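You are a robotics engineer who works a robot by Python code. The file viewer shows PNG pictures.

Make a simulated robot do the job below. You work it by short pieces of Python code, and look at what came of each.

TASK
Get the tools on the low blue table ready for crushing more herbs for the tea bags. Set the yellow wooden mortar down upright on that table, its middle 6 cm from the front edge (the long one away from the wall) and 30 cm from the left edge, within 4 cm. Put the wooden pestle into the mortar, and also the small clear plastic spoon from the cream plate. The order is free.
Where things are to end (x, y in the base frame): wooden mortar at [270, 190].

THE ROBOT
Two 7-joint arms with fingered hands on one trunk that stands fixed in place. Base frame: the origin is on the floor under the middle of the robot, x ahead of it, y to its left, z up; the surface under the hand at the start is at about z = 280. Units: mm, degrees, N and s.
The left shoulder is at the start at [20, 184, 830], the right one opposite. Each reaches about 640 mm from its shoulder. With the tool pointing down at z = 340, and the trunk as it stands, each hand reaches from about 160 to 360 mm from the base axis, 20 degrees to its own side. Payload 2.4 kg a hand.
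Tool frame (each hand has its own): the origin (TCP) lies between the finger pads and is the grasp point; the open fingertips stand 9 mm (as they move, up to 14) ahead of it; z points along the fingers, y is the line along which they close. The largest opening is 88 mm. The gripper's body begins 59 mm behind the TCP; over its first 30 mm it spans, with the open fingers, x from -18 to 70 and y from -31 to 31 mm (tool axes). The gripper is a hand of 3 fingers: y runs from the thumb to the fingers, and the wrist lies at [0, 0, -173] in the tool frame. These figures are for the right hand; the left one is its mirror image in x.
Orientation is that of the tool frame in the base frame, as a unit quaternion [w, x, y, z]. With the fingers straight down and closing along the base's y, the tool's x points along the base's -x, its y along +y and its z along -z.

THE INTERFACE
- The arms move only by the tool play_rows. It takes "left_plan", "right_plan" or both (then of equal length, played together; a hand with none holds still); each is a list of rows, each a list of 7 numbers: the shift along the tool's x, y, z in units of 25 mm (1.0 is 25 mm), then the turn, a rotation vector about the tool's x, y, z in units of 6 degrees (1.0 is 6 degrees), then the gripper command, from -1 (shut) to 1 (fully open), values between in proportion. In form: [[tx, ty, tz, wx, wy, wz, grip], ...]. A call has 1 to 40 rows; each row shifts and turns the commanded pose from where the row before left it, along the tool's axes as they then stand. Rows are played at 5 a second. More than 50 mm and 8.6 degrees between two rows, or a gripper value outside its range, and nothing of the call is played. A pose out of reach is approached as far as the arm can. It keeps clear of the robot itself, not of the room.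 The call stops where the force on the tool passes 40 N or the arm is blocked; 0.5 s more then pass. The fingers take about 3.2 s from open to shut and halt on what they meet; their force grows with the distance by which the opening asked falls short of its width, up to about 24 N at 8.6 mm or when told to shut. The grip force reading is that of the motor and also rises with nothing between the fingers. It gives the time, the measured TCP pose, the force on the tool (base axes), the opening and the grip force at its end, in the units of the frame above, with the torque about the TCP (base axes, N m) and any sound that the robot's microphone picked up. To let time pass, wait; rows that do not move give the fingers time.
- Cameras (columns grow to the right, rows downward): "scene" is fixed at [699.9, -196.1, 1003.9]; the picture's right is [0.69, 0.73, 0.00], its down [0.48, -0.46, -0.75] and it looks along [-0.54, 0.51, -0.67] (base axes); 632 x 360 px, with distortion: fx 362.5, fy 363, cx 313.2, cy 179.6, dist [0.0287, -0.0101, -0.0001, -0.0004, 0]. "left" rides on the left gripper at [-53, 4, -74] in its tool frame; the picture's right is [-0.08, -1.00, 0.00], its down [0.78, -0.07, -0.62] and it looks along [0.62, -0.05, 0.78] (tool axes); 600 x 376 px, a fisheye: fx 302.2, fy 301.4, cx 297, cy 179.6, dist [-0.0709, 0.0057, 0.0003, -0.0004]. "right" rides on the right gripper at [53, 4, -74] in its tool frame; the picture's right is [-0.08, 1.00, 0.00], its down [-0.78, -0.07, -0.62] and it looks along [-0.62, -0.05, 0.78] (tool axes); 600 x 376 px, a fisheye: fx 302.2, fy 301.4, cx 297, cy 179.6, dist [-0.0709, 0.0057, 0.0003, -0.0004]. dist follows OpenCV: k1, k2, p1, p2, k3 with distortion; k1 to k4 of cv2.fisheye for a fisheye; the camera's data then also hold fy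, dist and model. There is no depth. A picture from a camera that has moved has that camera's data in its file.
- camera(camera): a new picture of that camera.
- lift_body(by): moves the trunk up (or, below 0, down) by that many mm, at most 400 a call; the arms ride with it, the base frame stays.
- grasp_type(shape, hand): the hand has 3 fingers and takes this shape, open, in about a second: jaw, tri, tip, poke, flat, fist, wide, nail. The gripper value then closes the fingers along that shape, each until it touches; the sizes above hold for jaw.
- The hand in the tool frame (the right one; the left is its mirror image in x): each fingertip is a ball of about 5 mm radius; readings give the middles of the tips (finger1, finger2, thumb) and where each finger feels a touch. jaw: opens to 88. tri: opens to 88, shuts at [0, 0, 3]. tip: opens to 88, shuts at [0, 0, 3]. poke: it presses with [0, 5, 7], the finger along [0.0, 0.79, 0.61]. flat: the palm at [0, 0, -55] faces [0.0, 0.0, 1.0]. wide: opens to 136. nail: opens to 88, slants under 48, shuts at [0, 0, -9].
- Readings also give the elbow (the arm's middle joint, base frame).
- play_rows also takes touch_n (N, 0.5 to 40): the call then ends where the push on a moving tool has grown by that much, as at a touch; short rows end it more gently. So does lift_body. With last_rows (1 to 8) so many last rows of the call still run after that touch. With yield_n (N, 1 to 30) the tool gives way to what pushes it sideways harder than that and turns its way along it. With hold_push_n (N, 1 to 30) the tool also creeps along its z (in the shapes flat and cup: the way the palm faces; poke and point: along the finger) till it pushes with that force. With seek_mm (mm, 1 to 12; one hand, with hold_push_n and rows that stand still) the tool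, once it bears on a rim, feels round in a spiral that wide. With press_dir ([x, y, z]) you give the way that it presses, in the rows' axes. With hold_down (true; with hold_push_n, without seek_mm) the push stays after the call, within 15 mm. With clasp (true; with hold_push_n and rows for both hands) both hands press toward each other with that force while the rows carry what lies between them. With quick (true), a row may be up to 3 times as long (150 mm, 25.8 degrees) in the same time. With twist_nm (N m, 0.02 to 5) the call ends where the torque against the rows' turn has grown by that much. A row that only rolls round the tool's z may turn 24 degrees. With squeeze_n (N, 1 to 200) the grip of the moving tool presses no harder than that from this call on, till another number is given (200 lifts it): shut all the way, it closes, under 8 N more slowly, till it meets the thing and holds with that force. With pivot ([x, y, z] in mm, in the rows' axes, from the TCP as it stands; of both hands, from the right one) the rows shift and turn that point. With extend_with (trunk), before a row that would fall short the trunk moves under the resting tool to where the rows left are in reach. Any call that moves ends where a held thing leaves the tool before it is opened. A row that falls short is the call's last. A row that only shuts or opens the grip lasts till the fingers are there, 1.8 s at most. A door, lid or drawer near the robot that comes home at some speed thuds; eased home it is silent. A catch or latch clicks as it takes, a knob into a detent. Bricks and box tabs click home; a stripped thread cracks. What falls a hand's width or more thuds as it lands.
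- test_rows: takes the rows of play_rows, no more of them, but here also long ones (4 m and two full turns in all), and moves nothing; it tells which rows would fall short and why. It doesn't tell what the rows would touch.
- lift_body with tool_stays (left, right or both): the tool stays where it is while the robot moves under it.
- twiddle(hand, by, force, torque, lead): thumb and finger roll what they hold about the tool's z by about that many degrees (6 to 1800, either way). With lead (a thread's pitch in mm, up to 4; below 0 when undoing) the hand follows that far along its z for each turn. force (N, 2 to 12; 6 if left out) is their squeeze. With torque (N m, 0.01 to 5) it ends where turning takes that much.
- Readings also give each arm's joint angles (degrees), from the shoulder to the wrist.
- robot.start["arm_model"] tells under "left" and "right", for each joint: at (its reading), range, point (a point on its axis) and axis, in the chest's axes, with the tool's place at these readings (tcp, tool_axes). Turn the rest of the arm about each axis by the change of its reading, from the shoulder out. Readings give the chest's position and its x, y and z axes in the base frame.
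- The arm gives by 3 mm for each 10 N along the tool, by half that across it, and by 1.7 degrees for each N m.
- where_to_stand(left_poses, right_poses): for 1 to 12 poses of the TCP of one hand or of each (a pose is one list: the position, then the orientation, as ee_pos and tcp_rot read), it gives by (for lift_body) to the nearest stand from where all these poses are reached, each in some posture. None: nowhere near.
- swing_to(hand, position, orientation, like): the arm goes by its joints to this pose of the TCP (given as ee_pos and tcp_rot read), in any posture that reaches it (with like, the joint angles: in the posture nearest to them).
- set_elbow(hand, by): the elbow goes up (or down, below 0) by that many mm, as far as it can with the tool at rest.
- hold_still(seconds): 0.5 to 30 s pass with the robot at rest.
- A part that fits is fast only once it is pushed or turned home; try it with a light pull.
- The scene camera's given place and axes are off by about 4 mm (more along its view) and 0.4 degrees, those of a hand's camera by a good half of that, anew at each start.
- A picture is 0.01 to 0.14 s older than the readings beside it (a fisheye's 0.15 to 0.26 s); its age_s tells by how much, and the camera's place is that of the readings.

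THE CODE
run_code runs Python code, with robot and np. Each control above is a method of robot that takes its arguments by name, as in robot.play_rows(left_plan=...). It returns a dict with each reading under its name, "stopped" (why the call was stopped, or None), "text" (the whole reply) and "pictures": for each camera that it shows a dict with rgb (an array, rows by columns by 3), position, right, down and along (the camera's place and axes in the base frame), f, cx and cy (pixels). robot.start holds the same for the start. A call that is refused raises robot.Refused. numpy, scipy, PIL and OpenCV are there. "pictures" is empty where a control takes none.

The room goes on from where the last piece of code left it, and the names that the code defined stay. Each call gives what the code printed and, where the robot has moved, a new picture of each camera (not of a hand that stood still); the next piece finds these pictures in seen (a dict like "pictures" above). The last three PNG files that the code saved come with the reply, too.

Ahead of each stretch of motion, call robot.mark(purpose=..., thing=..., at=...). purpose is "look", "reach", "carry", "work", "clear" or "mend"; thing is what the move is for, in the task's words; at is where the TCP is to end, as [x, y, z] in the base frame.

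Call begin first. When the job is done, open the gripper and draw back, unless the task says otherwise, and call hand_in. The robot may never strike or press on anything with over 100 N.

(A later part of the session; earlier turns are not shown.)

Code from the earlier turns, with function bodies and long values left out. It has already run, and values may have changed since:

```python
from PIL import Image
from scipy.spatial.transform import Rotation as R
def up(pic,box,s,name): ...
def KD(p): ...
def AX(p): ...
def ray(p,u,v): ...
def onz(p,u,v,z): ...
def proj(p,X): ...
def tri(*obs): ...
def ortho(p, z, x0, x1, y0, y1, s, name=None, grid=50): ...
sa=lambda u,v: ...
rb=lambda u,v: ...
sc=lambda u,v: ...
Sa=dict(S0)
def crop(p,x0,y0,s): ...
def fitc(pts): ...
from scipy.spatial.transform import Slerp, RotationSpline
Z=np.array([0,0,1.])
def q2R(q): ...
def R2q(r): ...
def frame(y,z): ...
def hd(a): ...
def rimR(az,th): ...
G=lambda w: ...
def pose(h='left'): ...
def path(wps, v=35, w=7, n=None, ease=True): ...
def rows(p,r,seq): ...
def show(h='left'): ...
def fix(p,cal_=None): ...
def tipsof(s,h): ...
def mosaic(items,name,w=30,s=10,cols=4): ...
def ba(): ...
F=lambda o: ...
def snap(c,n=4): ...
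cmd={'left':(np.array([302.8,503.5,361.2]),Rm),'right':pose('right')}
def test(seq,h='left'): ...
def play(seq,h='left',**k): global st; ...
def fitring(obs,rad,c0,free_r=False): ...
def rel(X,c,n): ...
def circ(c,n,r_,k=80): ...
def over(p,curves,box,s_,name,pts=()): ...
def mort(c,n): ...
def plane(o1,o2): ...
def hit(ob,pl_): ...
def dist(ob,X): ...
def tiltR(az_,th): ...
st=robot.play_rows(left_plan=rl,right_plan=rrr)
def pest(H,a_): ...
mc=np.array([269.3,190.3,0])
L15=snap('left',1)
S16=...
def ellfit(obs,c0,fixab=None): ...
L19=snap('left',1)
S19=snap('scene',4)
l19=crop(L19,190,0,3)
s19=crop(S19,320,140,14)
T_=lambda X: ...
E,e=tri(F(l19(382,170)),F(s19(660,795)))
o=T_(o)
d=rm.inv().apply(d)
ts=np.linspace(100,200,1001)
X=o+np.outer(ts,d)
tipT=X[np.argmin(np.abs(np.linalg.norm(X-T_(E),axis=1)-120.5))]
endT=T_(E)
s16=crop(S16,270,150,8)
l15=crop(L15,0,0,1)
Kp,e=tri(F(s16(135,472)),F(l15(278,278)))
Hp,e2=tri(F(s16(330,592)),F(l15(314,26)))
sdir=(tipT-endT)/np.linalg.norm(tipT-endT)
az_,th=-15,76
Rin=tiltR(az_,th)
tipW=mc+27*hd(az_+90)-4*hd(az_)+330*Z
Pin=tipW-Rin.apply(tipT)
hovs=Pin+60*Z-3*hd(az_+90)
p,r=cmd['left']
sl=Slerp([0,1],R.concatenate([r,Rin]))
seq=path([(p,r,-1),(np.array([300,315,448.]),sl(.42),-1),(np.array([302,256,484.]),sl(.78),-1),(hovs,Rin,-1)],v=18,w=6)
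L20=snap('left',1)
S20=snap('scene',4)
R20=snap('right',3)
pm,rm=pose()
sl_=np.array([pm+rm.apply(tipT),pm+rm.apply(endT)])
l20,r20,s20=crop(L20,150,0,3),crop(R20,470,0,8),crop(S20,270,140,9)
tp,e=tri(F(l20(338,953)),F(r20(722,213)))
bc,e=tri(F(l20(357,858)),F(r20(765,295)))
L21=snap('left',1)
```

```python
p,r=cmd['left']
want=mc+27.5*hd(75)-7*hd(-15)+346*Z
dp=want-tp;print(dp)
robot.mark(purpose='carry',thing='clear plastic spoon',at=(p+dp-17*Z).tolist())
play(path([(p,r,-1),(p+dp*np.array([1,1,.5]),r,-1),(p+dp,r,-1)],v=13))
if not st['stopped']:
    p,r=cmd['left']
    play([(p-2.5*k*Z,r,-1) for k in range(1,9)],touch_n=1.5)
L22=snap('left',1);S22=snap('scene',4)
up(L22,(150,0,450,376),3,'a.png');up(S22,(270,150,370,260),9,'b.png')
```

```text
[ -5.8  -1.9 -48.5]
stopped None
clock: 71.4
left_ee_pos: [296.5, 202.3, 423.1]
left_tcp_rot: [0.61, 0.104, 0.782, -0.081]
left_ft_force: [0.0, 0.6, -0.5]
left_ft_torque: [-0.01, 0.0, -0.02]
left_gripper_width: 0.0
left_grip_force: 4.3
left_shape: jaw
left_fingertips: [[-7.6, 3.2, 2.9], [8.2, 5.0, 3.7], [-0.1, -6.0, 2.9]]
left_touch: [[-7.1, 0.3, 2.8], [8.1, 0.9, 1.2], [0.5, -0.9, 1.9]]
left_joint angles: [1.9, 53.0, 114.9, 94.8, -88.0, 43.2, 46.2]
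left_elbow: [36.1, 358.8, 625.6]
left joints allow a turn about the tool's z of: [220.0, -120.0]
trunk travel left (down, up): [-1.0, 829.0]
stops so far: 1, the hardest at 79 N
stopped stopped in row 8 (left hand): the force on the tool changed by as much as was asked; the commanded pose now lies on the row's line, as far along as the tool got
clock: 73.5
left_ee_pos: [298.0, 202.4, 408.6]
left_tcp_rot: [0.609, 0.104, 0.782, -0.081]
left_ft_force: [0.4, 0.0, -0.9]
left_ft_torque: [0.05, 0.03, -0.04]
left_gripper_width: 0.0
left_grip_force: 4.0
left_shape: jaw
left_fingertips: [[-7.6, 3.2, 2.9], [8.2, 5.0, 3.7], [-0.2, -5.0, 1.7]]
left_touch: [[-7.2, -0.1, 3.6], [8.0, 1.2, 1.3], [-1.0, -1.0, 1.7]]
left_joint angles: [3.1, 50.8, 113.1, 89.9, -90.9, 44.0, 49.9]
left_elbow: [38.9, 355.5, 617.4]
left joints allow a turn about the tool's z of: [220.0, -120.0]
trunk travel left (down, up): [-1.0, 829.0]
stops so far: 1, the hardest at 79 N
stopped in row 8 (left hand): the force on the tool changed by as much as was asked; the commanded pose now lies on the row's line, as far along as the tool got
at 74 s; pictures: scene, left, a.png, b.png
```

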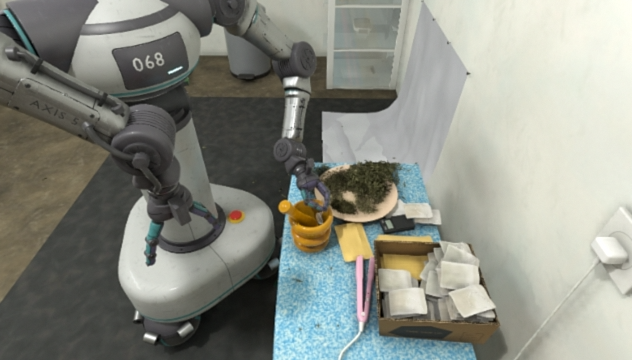

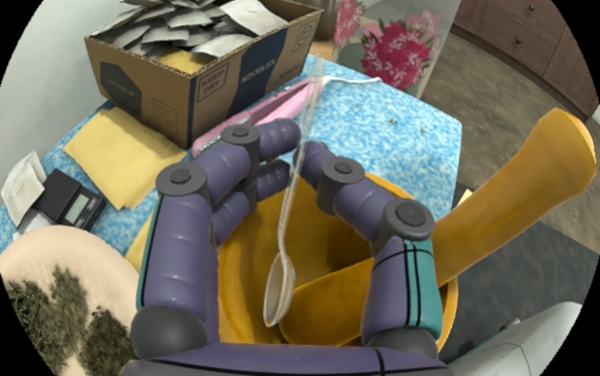

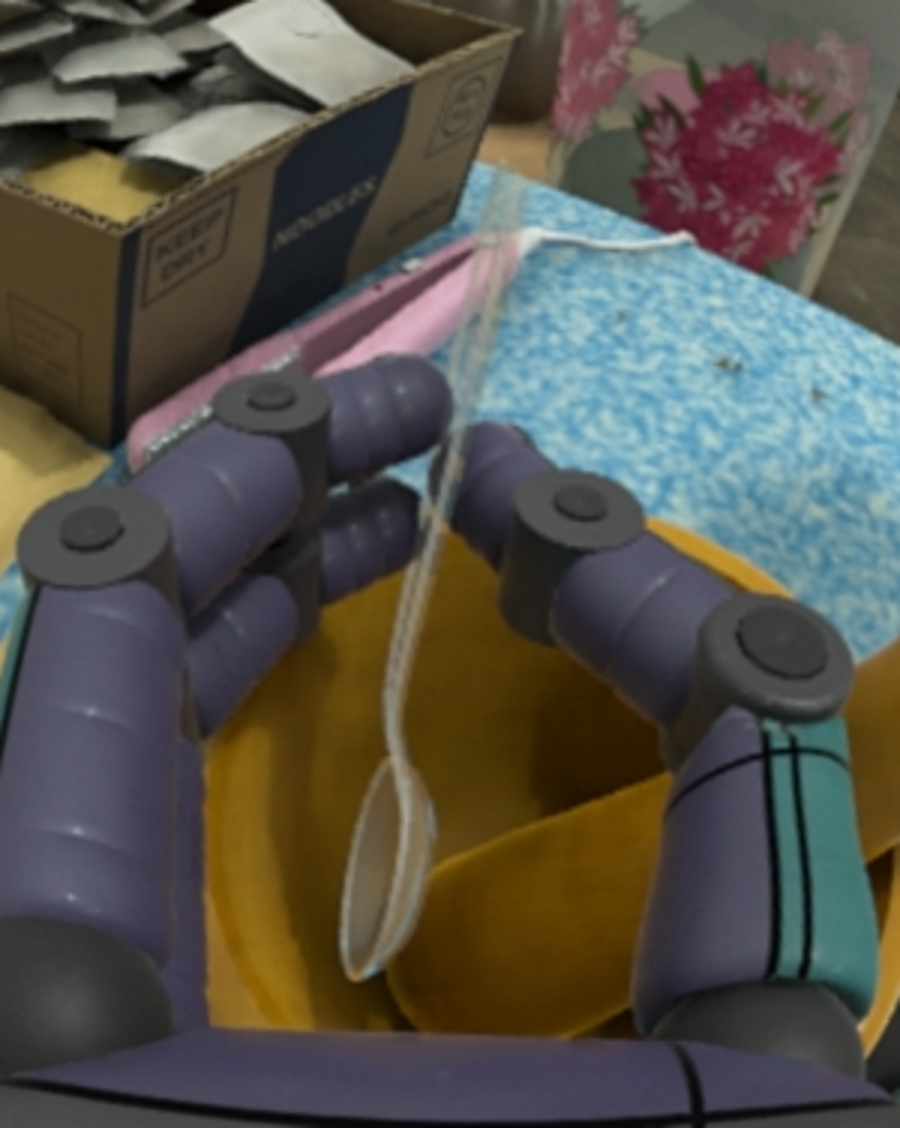

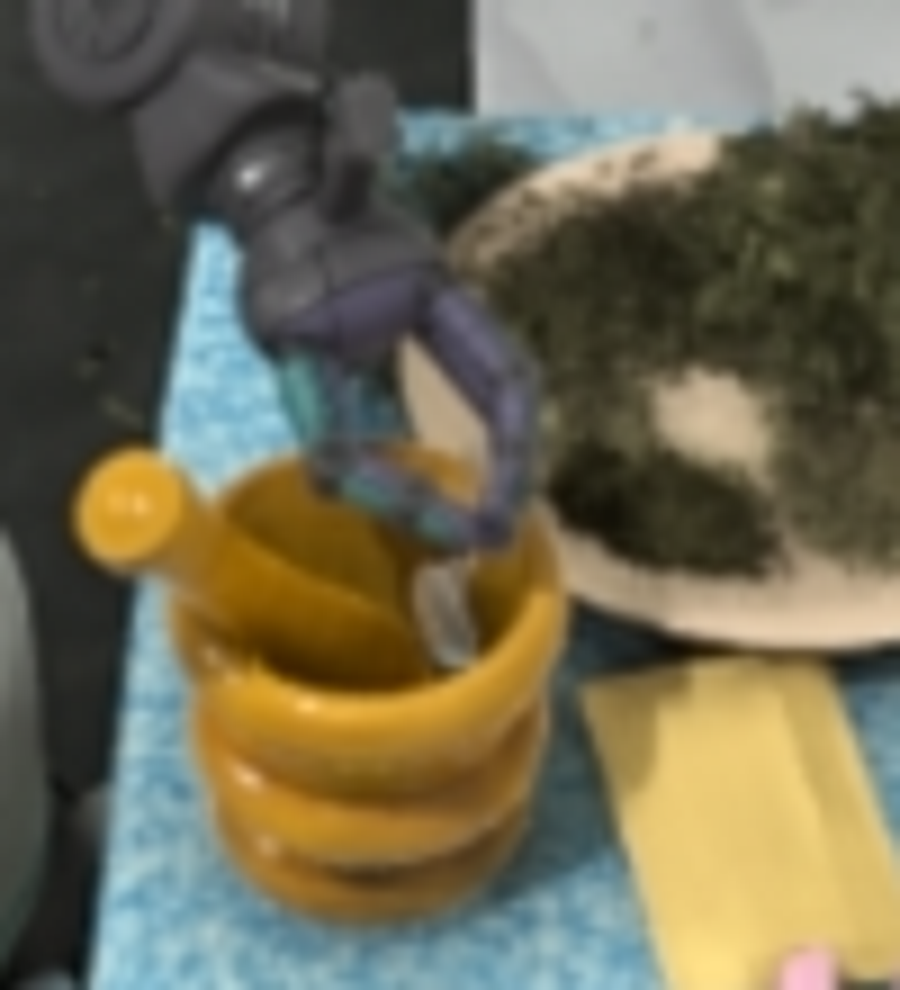

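```python
p,r=cmd['left']
robot.mark(purpose='clear',thing='clear plastic spoon',at=p.tolist())
play([(p,r,G(6)),(p,r,G(14)),(p,r,G(26)),(p,r,G(26))])
L23=snap('left',1);S23=snap('scene',4)
up(L23,(150,0,450,376),3,'a.png');up(S23,(270,150,370,260),9,'b.png')
```

```text
stopped None
clock: 75.9
left_ee_pos: [298.1, 202.3, 408.7]
left_tcp_rot: [0.609, 0.104, 0.782, -0.081]
left_ft_force: [0.6, -0.2, 1.4]
left_mean force: [0.12, -0.13, 0.09]
left_ft_torque: [0.01, 0.03, -0.04]
left_gripper_width: 26.4
left_grip_force: 0.0
left_shape: jaw
left_fingertips: [[-8.3, 18.2, 2.7], [8.0, 18.1, 3.1], [0.1, -18.9, 3.7]]
left_joint angles: [3.1, 50.7, 113.1, 89.9, -90.9, 44.0, 49.9]
left_elbow: [38.9, 355.5, 617.4]
left joints allow a turn about the tool's z of: [220.0, -120.0]
trunk travel left (down, up): [-1.0, 829.0]
stops so far: 1, the hardest at 79 N
at 76 s; pictures: scene, left, a.png, b.png
```

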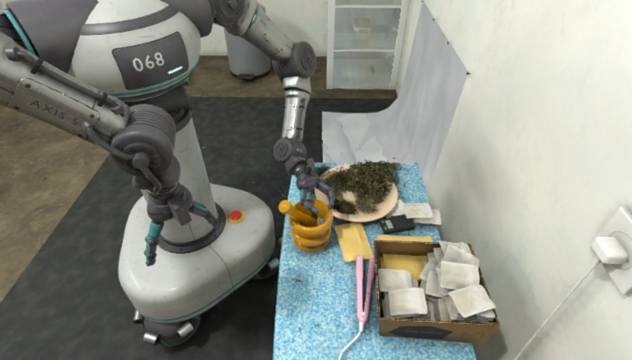

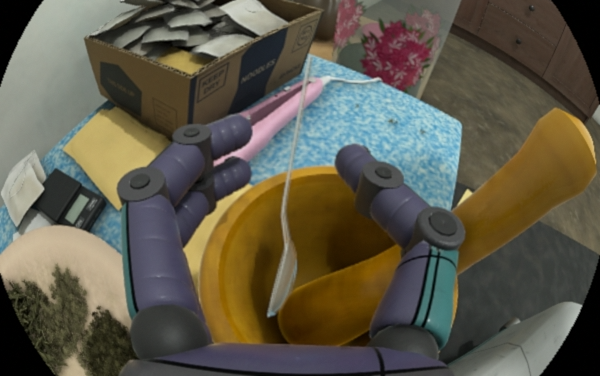

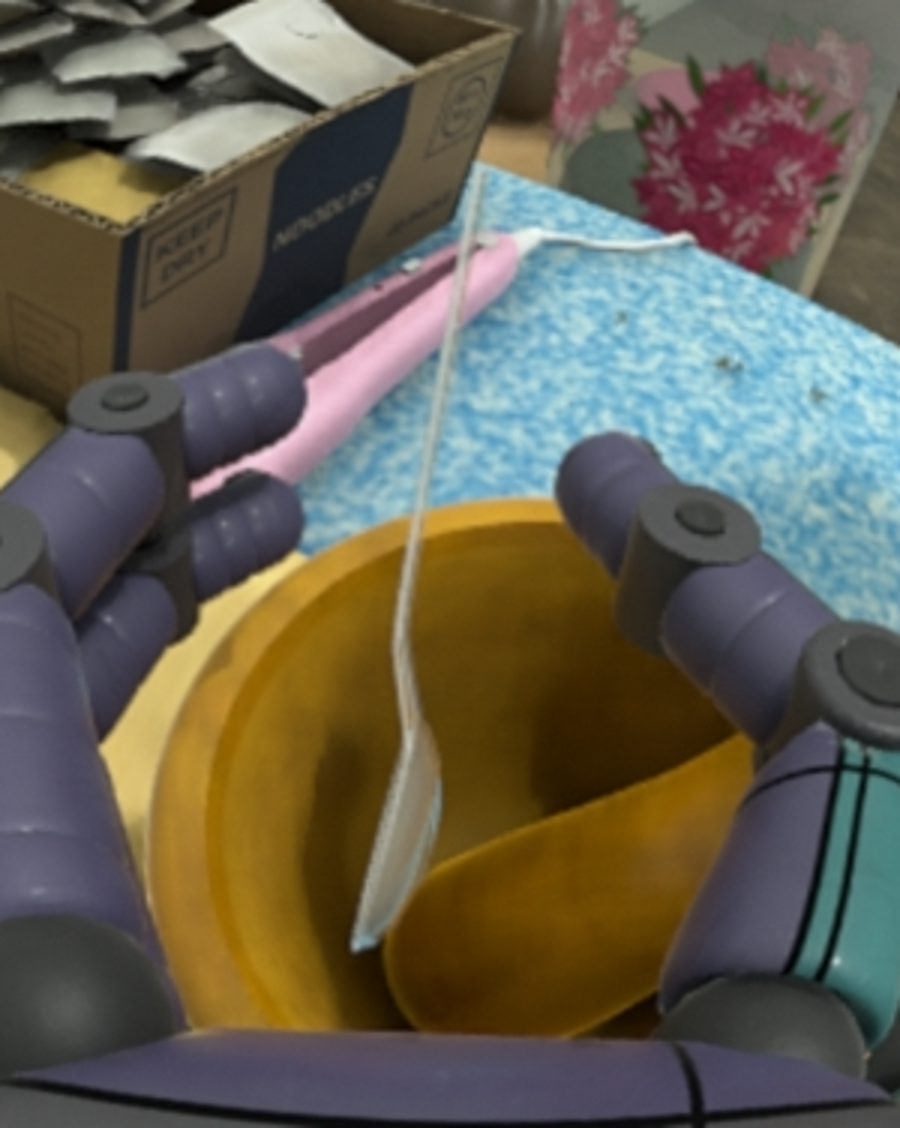

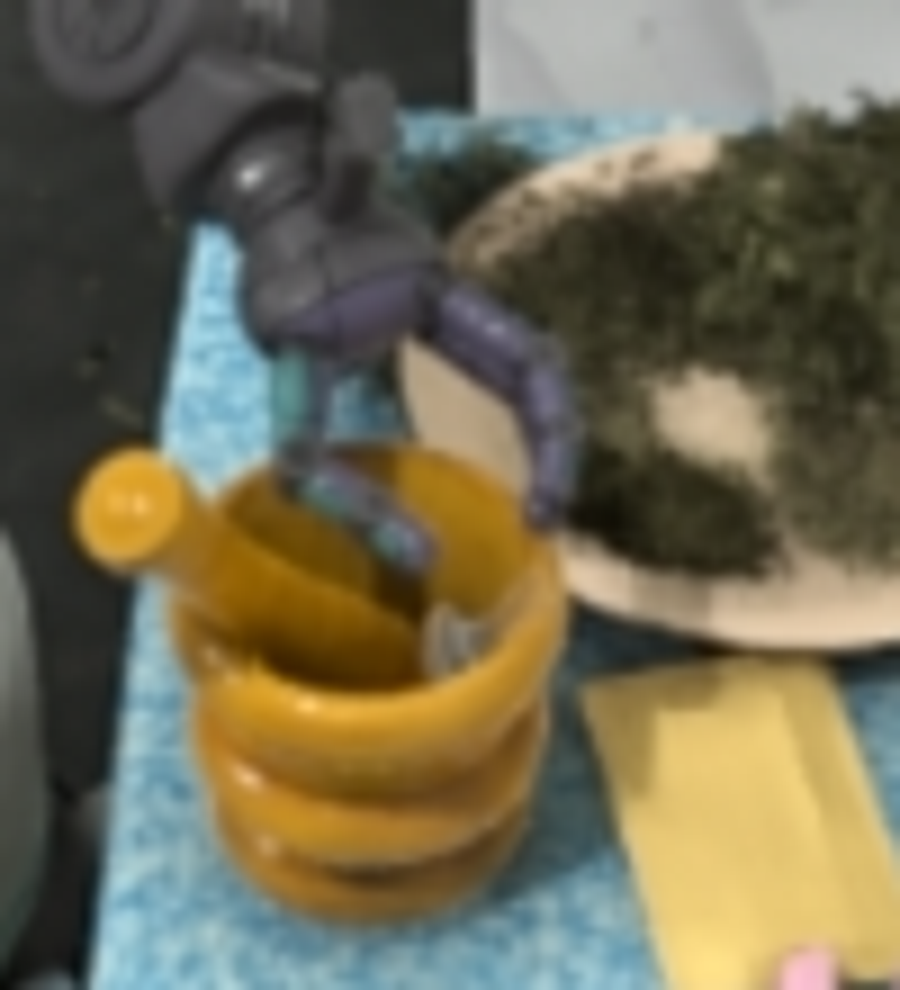

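```python
p,r=cmd['left']
fin=p+np.array([-25,45,130.])
seq=path([(p,r,G(26)),(p-14*hd(-15)+3*hd(75)+50*Z,r,G(30)),(fin,tiltR(-15,60),1)],v=18)+[(fin,tiltR(-15,60),1)]
t_=test(seq);print(t_)
robot.mark(purpose='clear',thing='wooden mortar',at=fin.tolist())
if 'every row' in t_: play(seq)
L24=snap('left',2);S24=snap('scene',6)
up(L24,(150,100,550,376),3,'a.png');over(S24,[circ(np.array([270,190,378.3]),Z,43.5),circ(np.array([270,190,286]),Z,44)],(250,130,520,360),5,'b.png')
A_=Sa['rgb'].astype(float);B_=S24['rgb'].astype(float);B_*=A_[200:,450:].mean()/B_[200:,450:].mean()
Image.fromarray(np.clip(np.abs(A_-B_)*3,0,255).astype(np.uint8)).crop((250,100,632,360)).resize((1146,780)).save('c.png')
```

```text
every row is in reach
left fingertips at the last pose, as now bent (base frame): [[282.0, 264.0, 545.0], [275.0, 266.0, 531.0], [269.0, 229.0, 538.0]]
stopped None
clock: 78.6
left_ee_pos: [272.2, 247.8, 538.9]
left_tcp_rot: [0.499, 0.114, 0.857, -0.066]
left_ft_force: [-0.5, 0.0, 0.7]
left_ft_torque: [0.0, 0.0, 0.0]
left_gripper_width: 79.6
left_grip_force: 0.0
left_shape: jaw
left_fingertips: [[-7.7, 47.5, 3.6], [8.5, 48.2, 3.3], [0.0, -46.6, 3.5]]
left_joint angles: [6.3, 91.0, 116.1, 135.7, -44.7, 39.5, 23.6]
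left_elbow: [33.9, 425.9, 769.7]
left joints allow a turn about the tool's z of: [190.0, -150.0]
trunk travel left (down, up): [-1.0, 829.0]
stops so far: 1, the hardest at 79 N
at 79 s; pictures: scene, left, a.png, b.png, c.png
```

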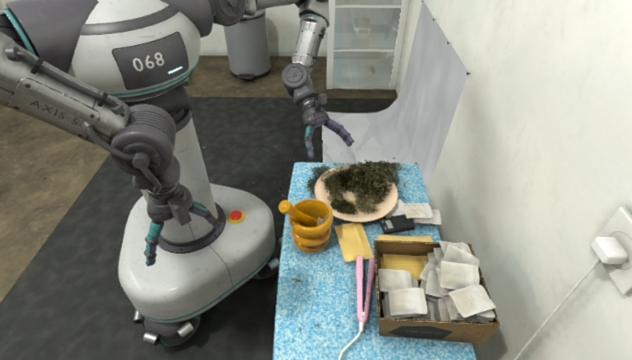

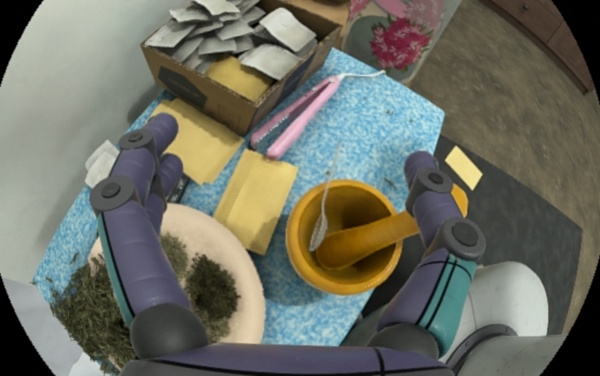

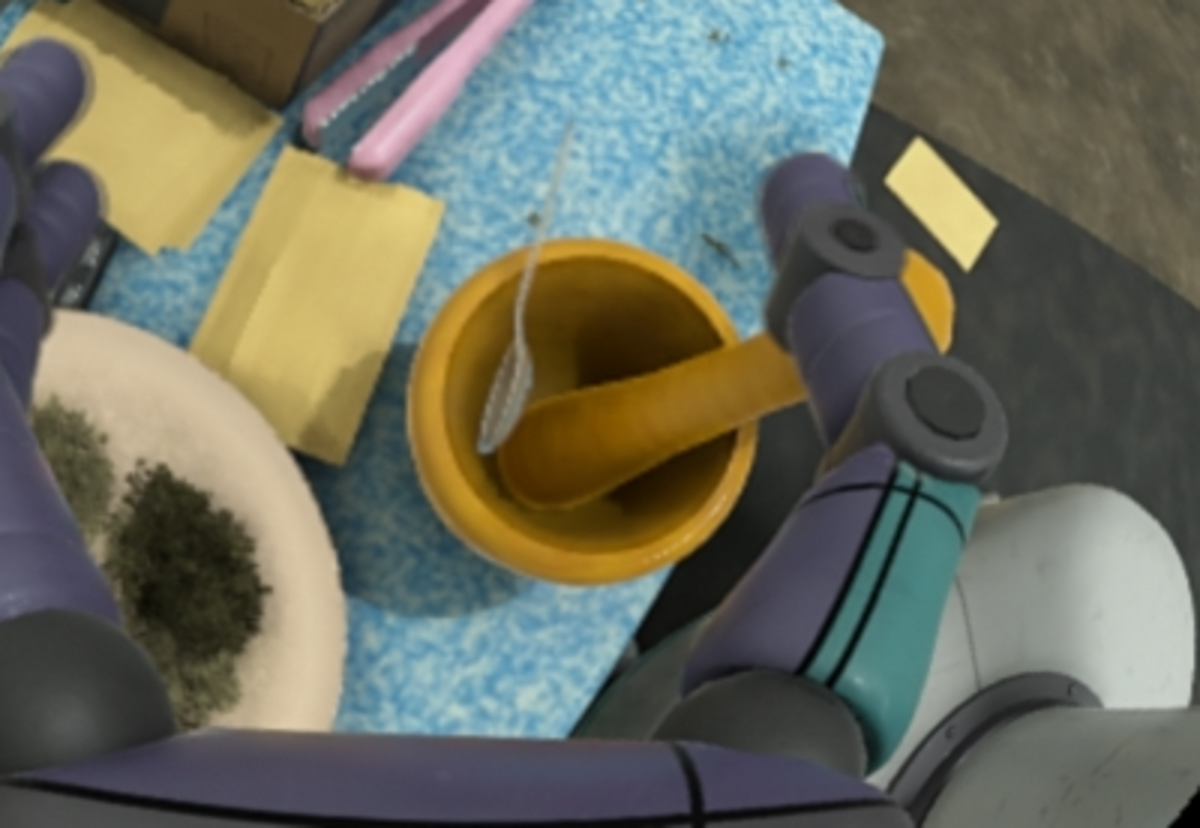

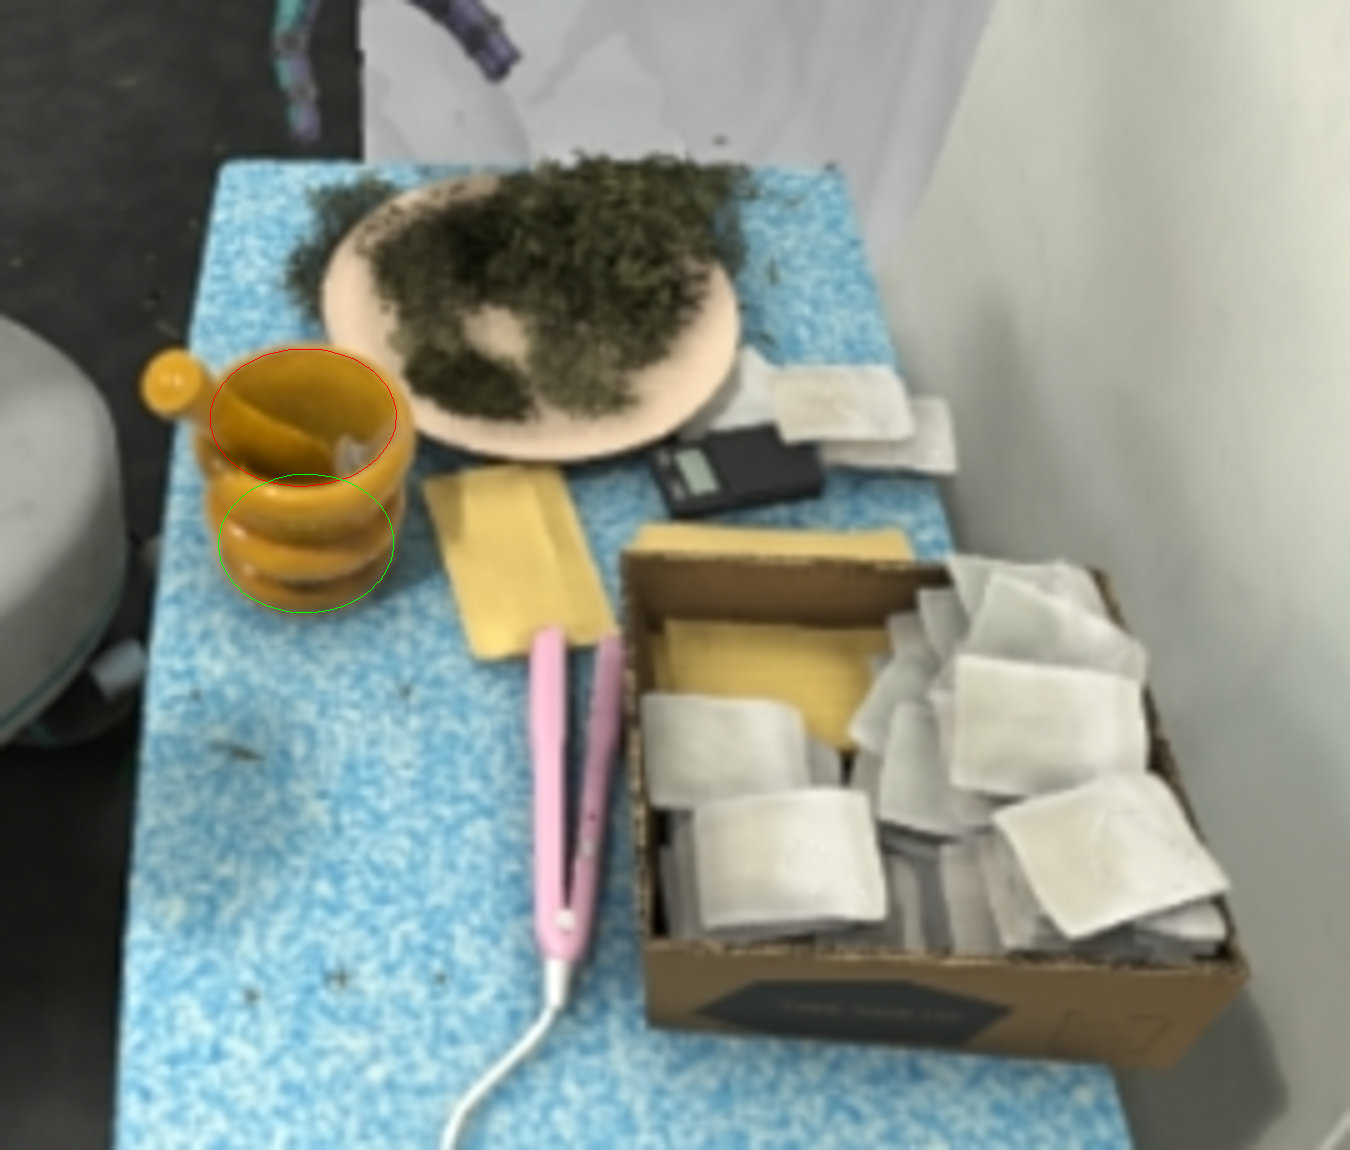

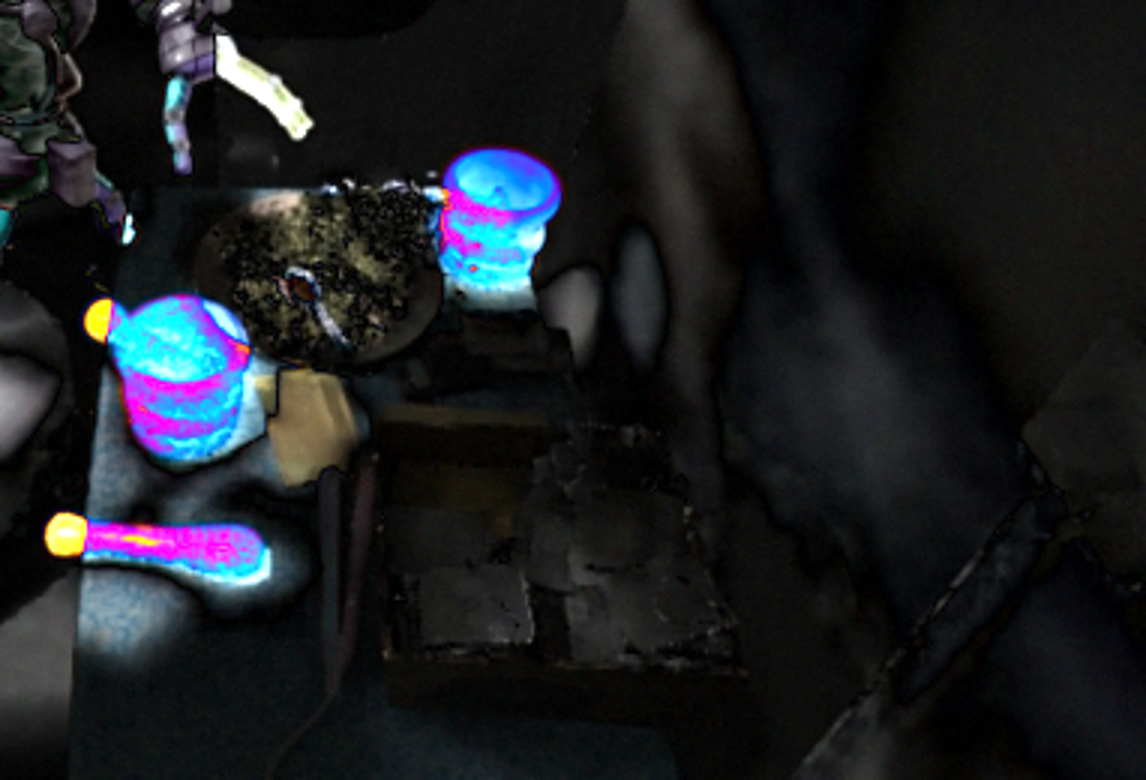

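Request:
hand_in()

```text
Handed in.
```

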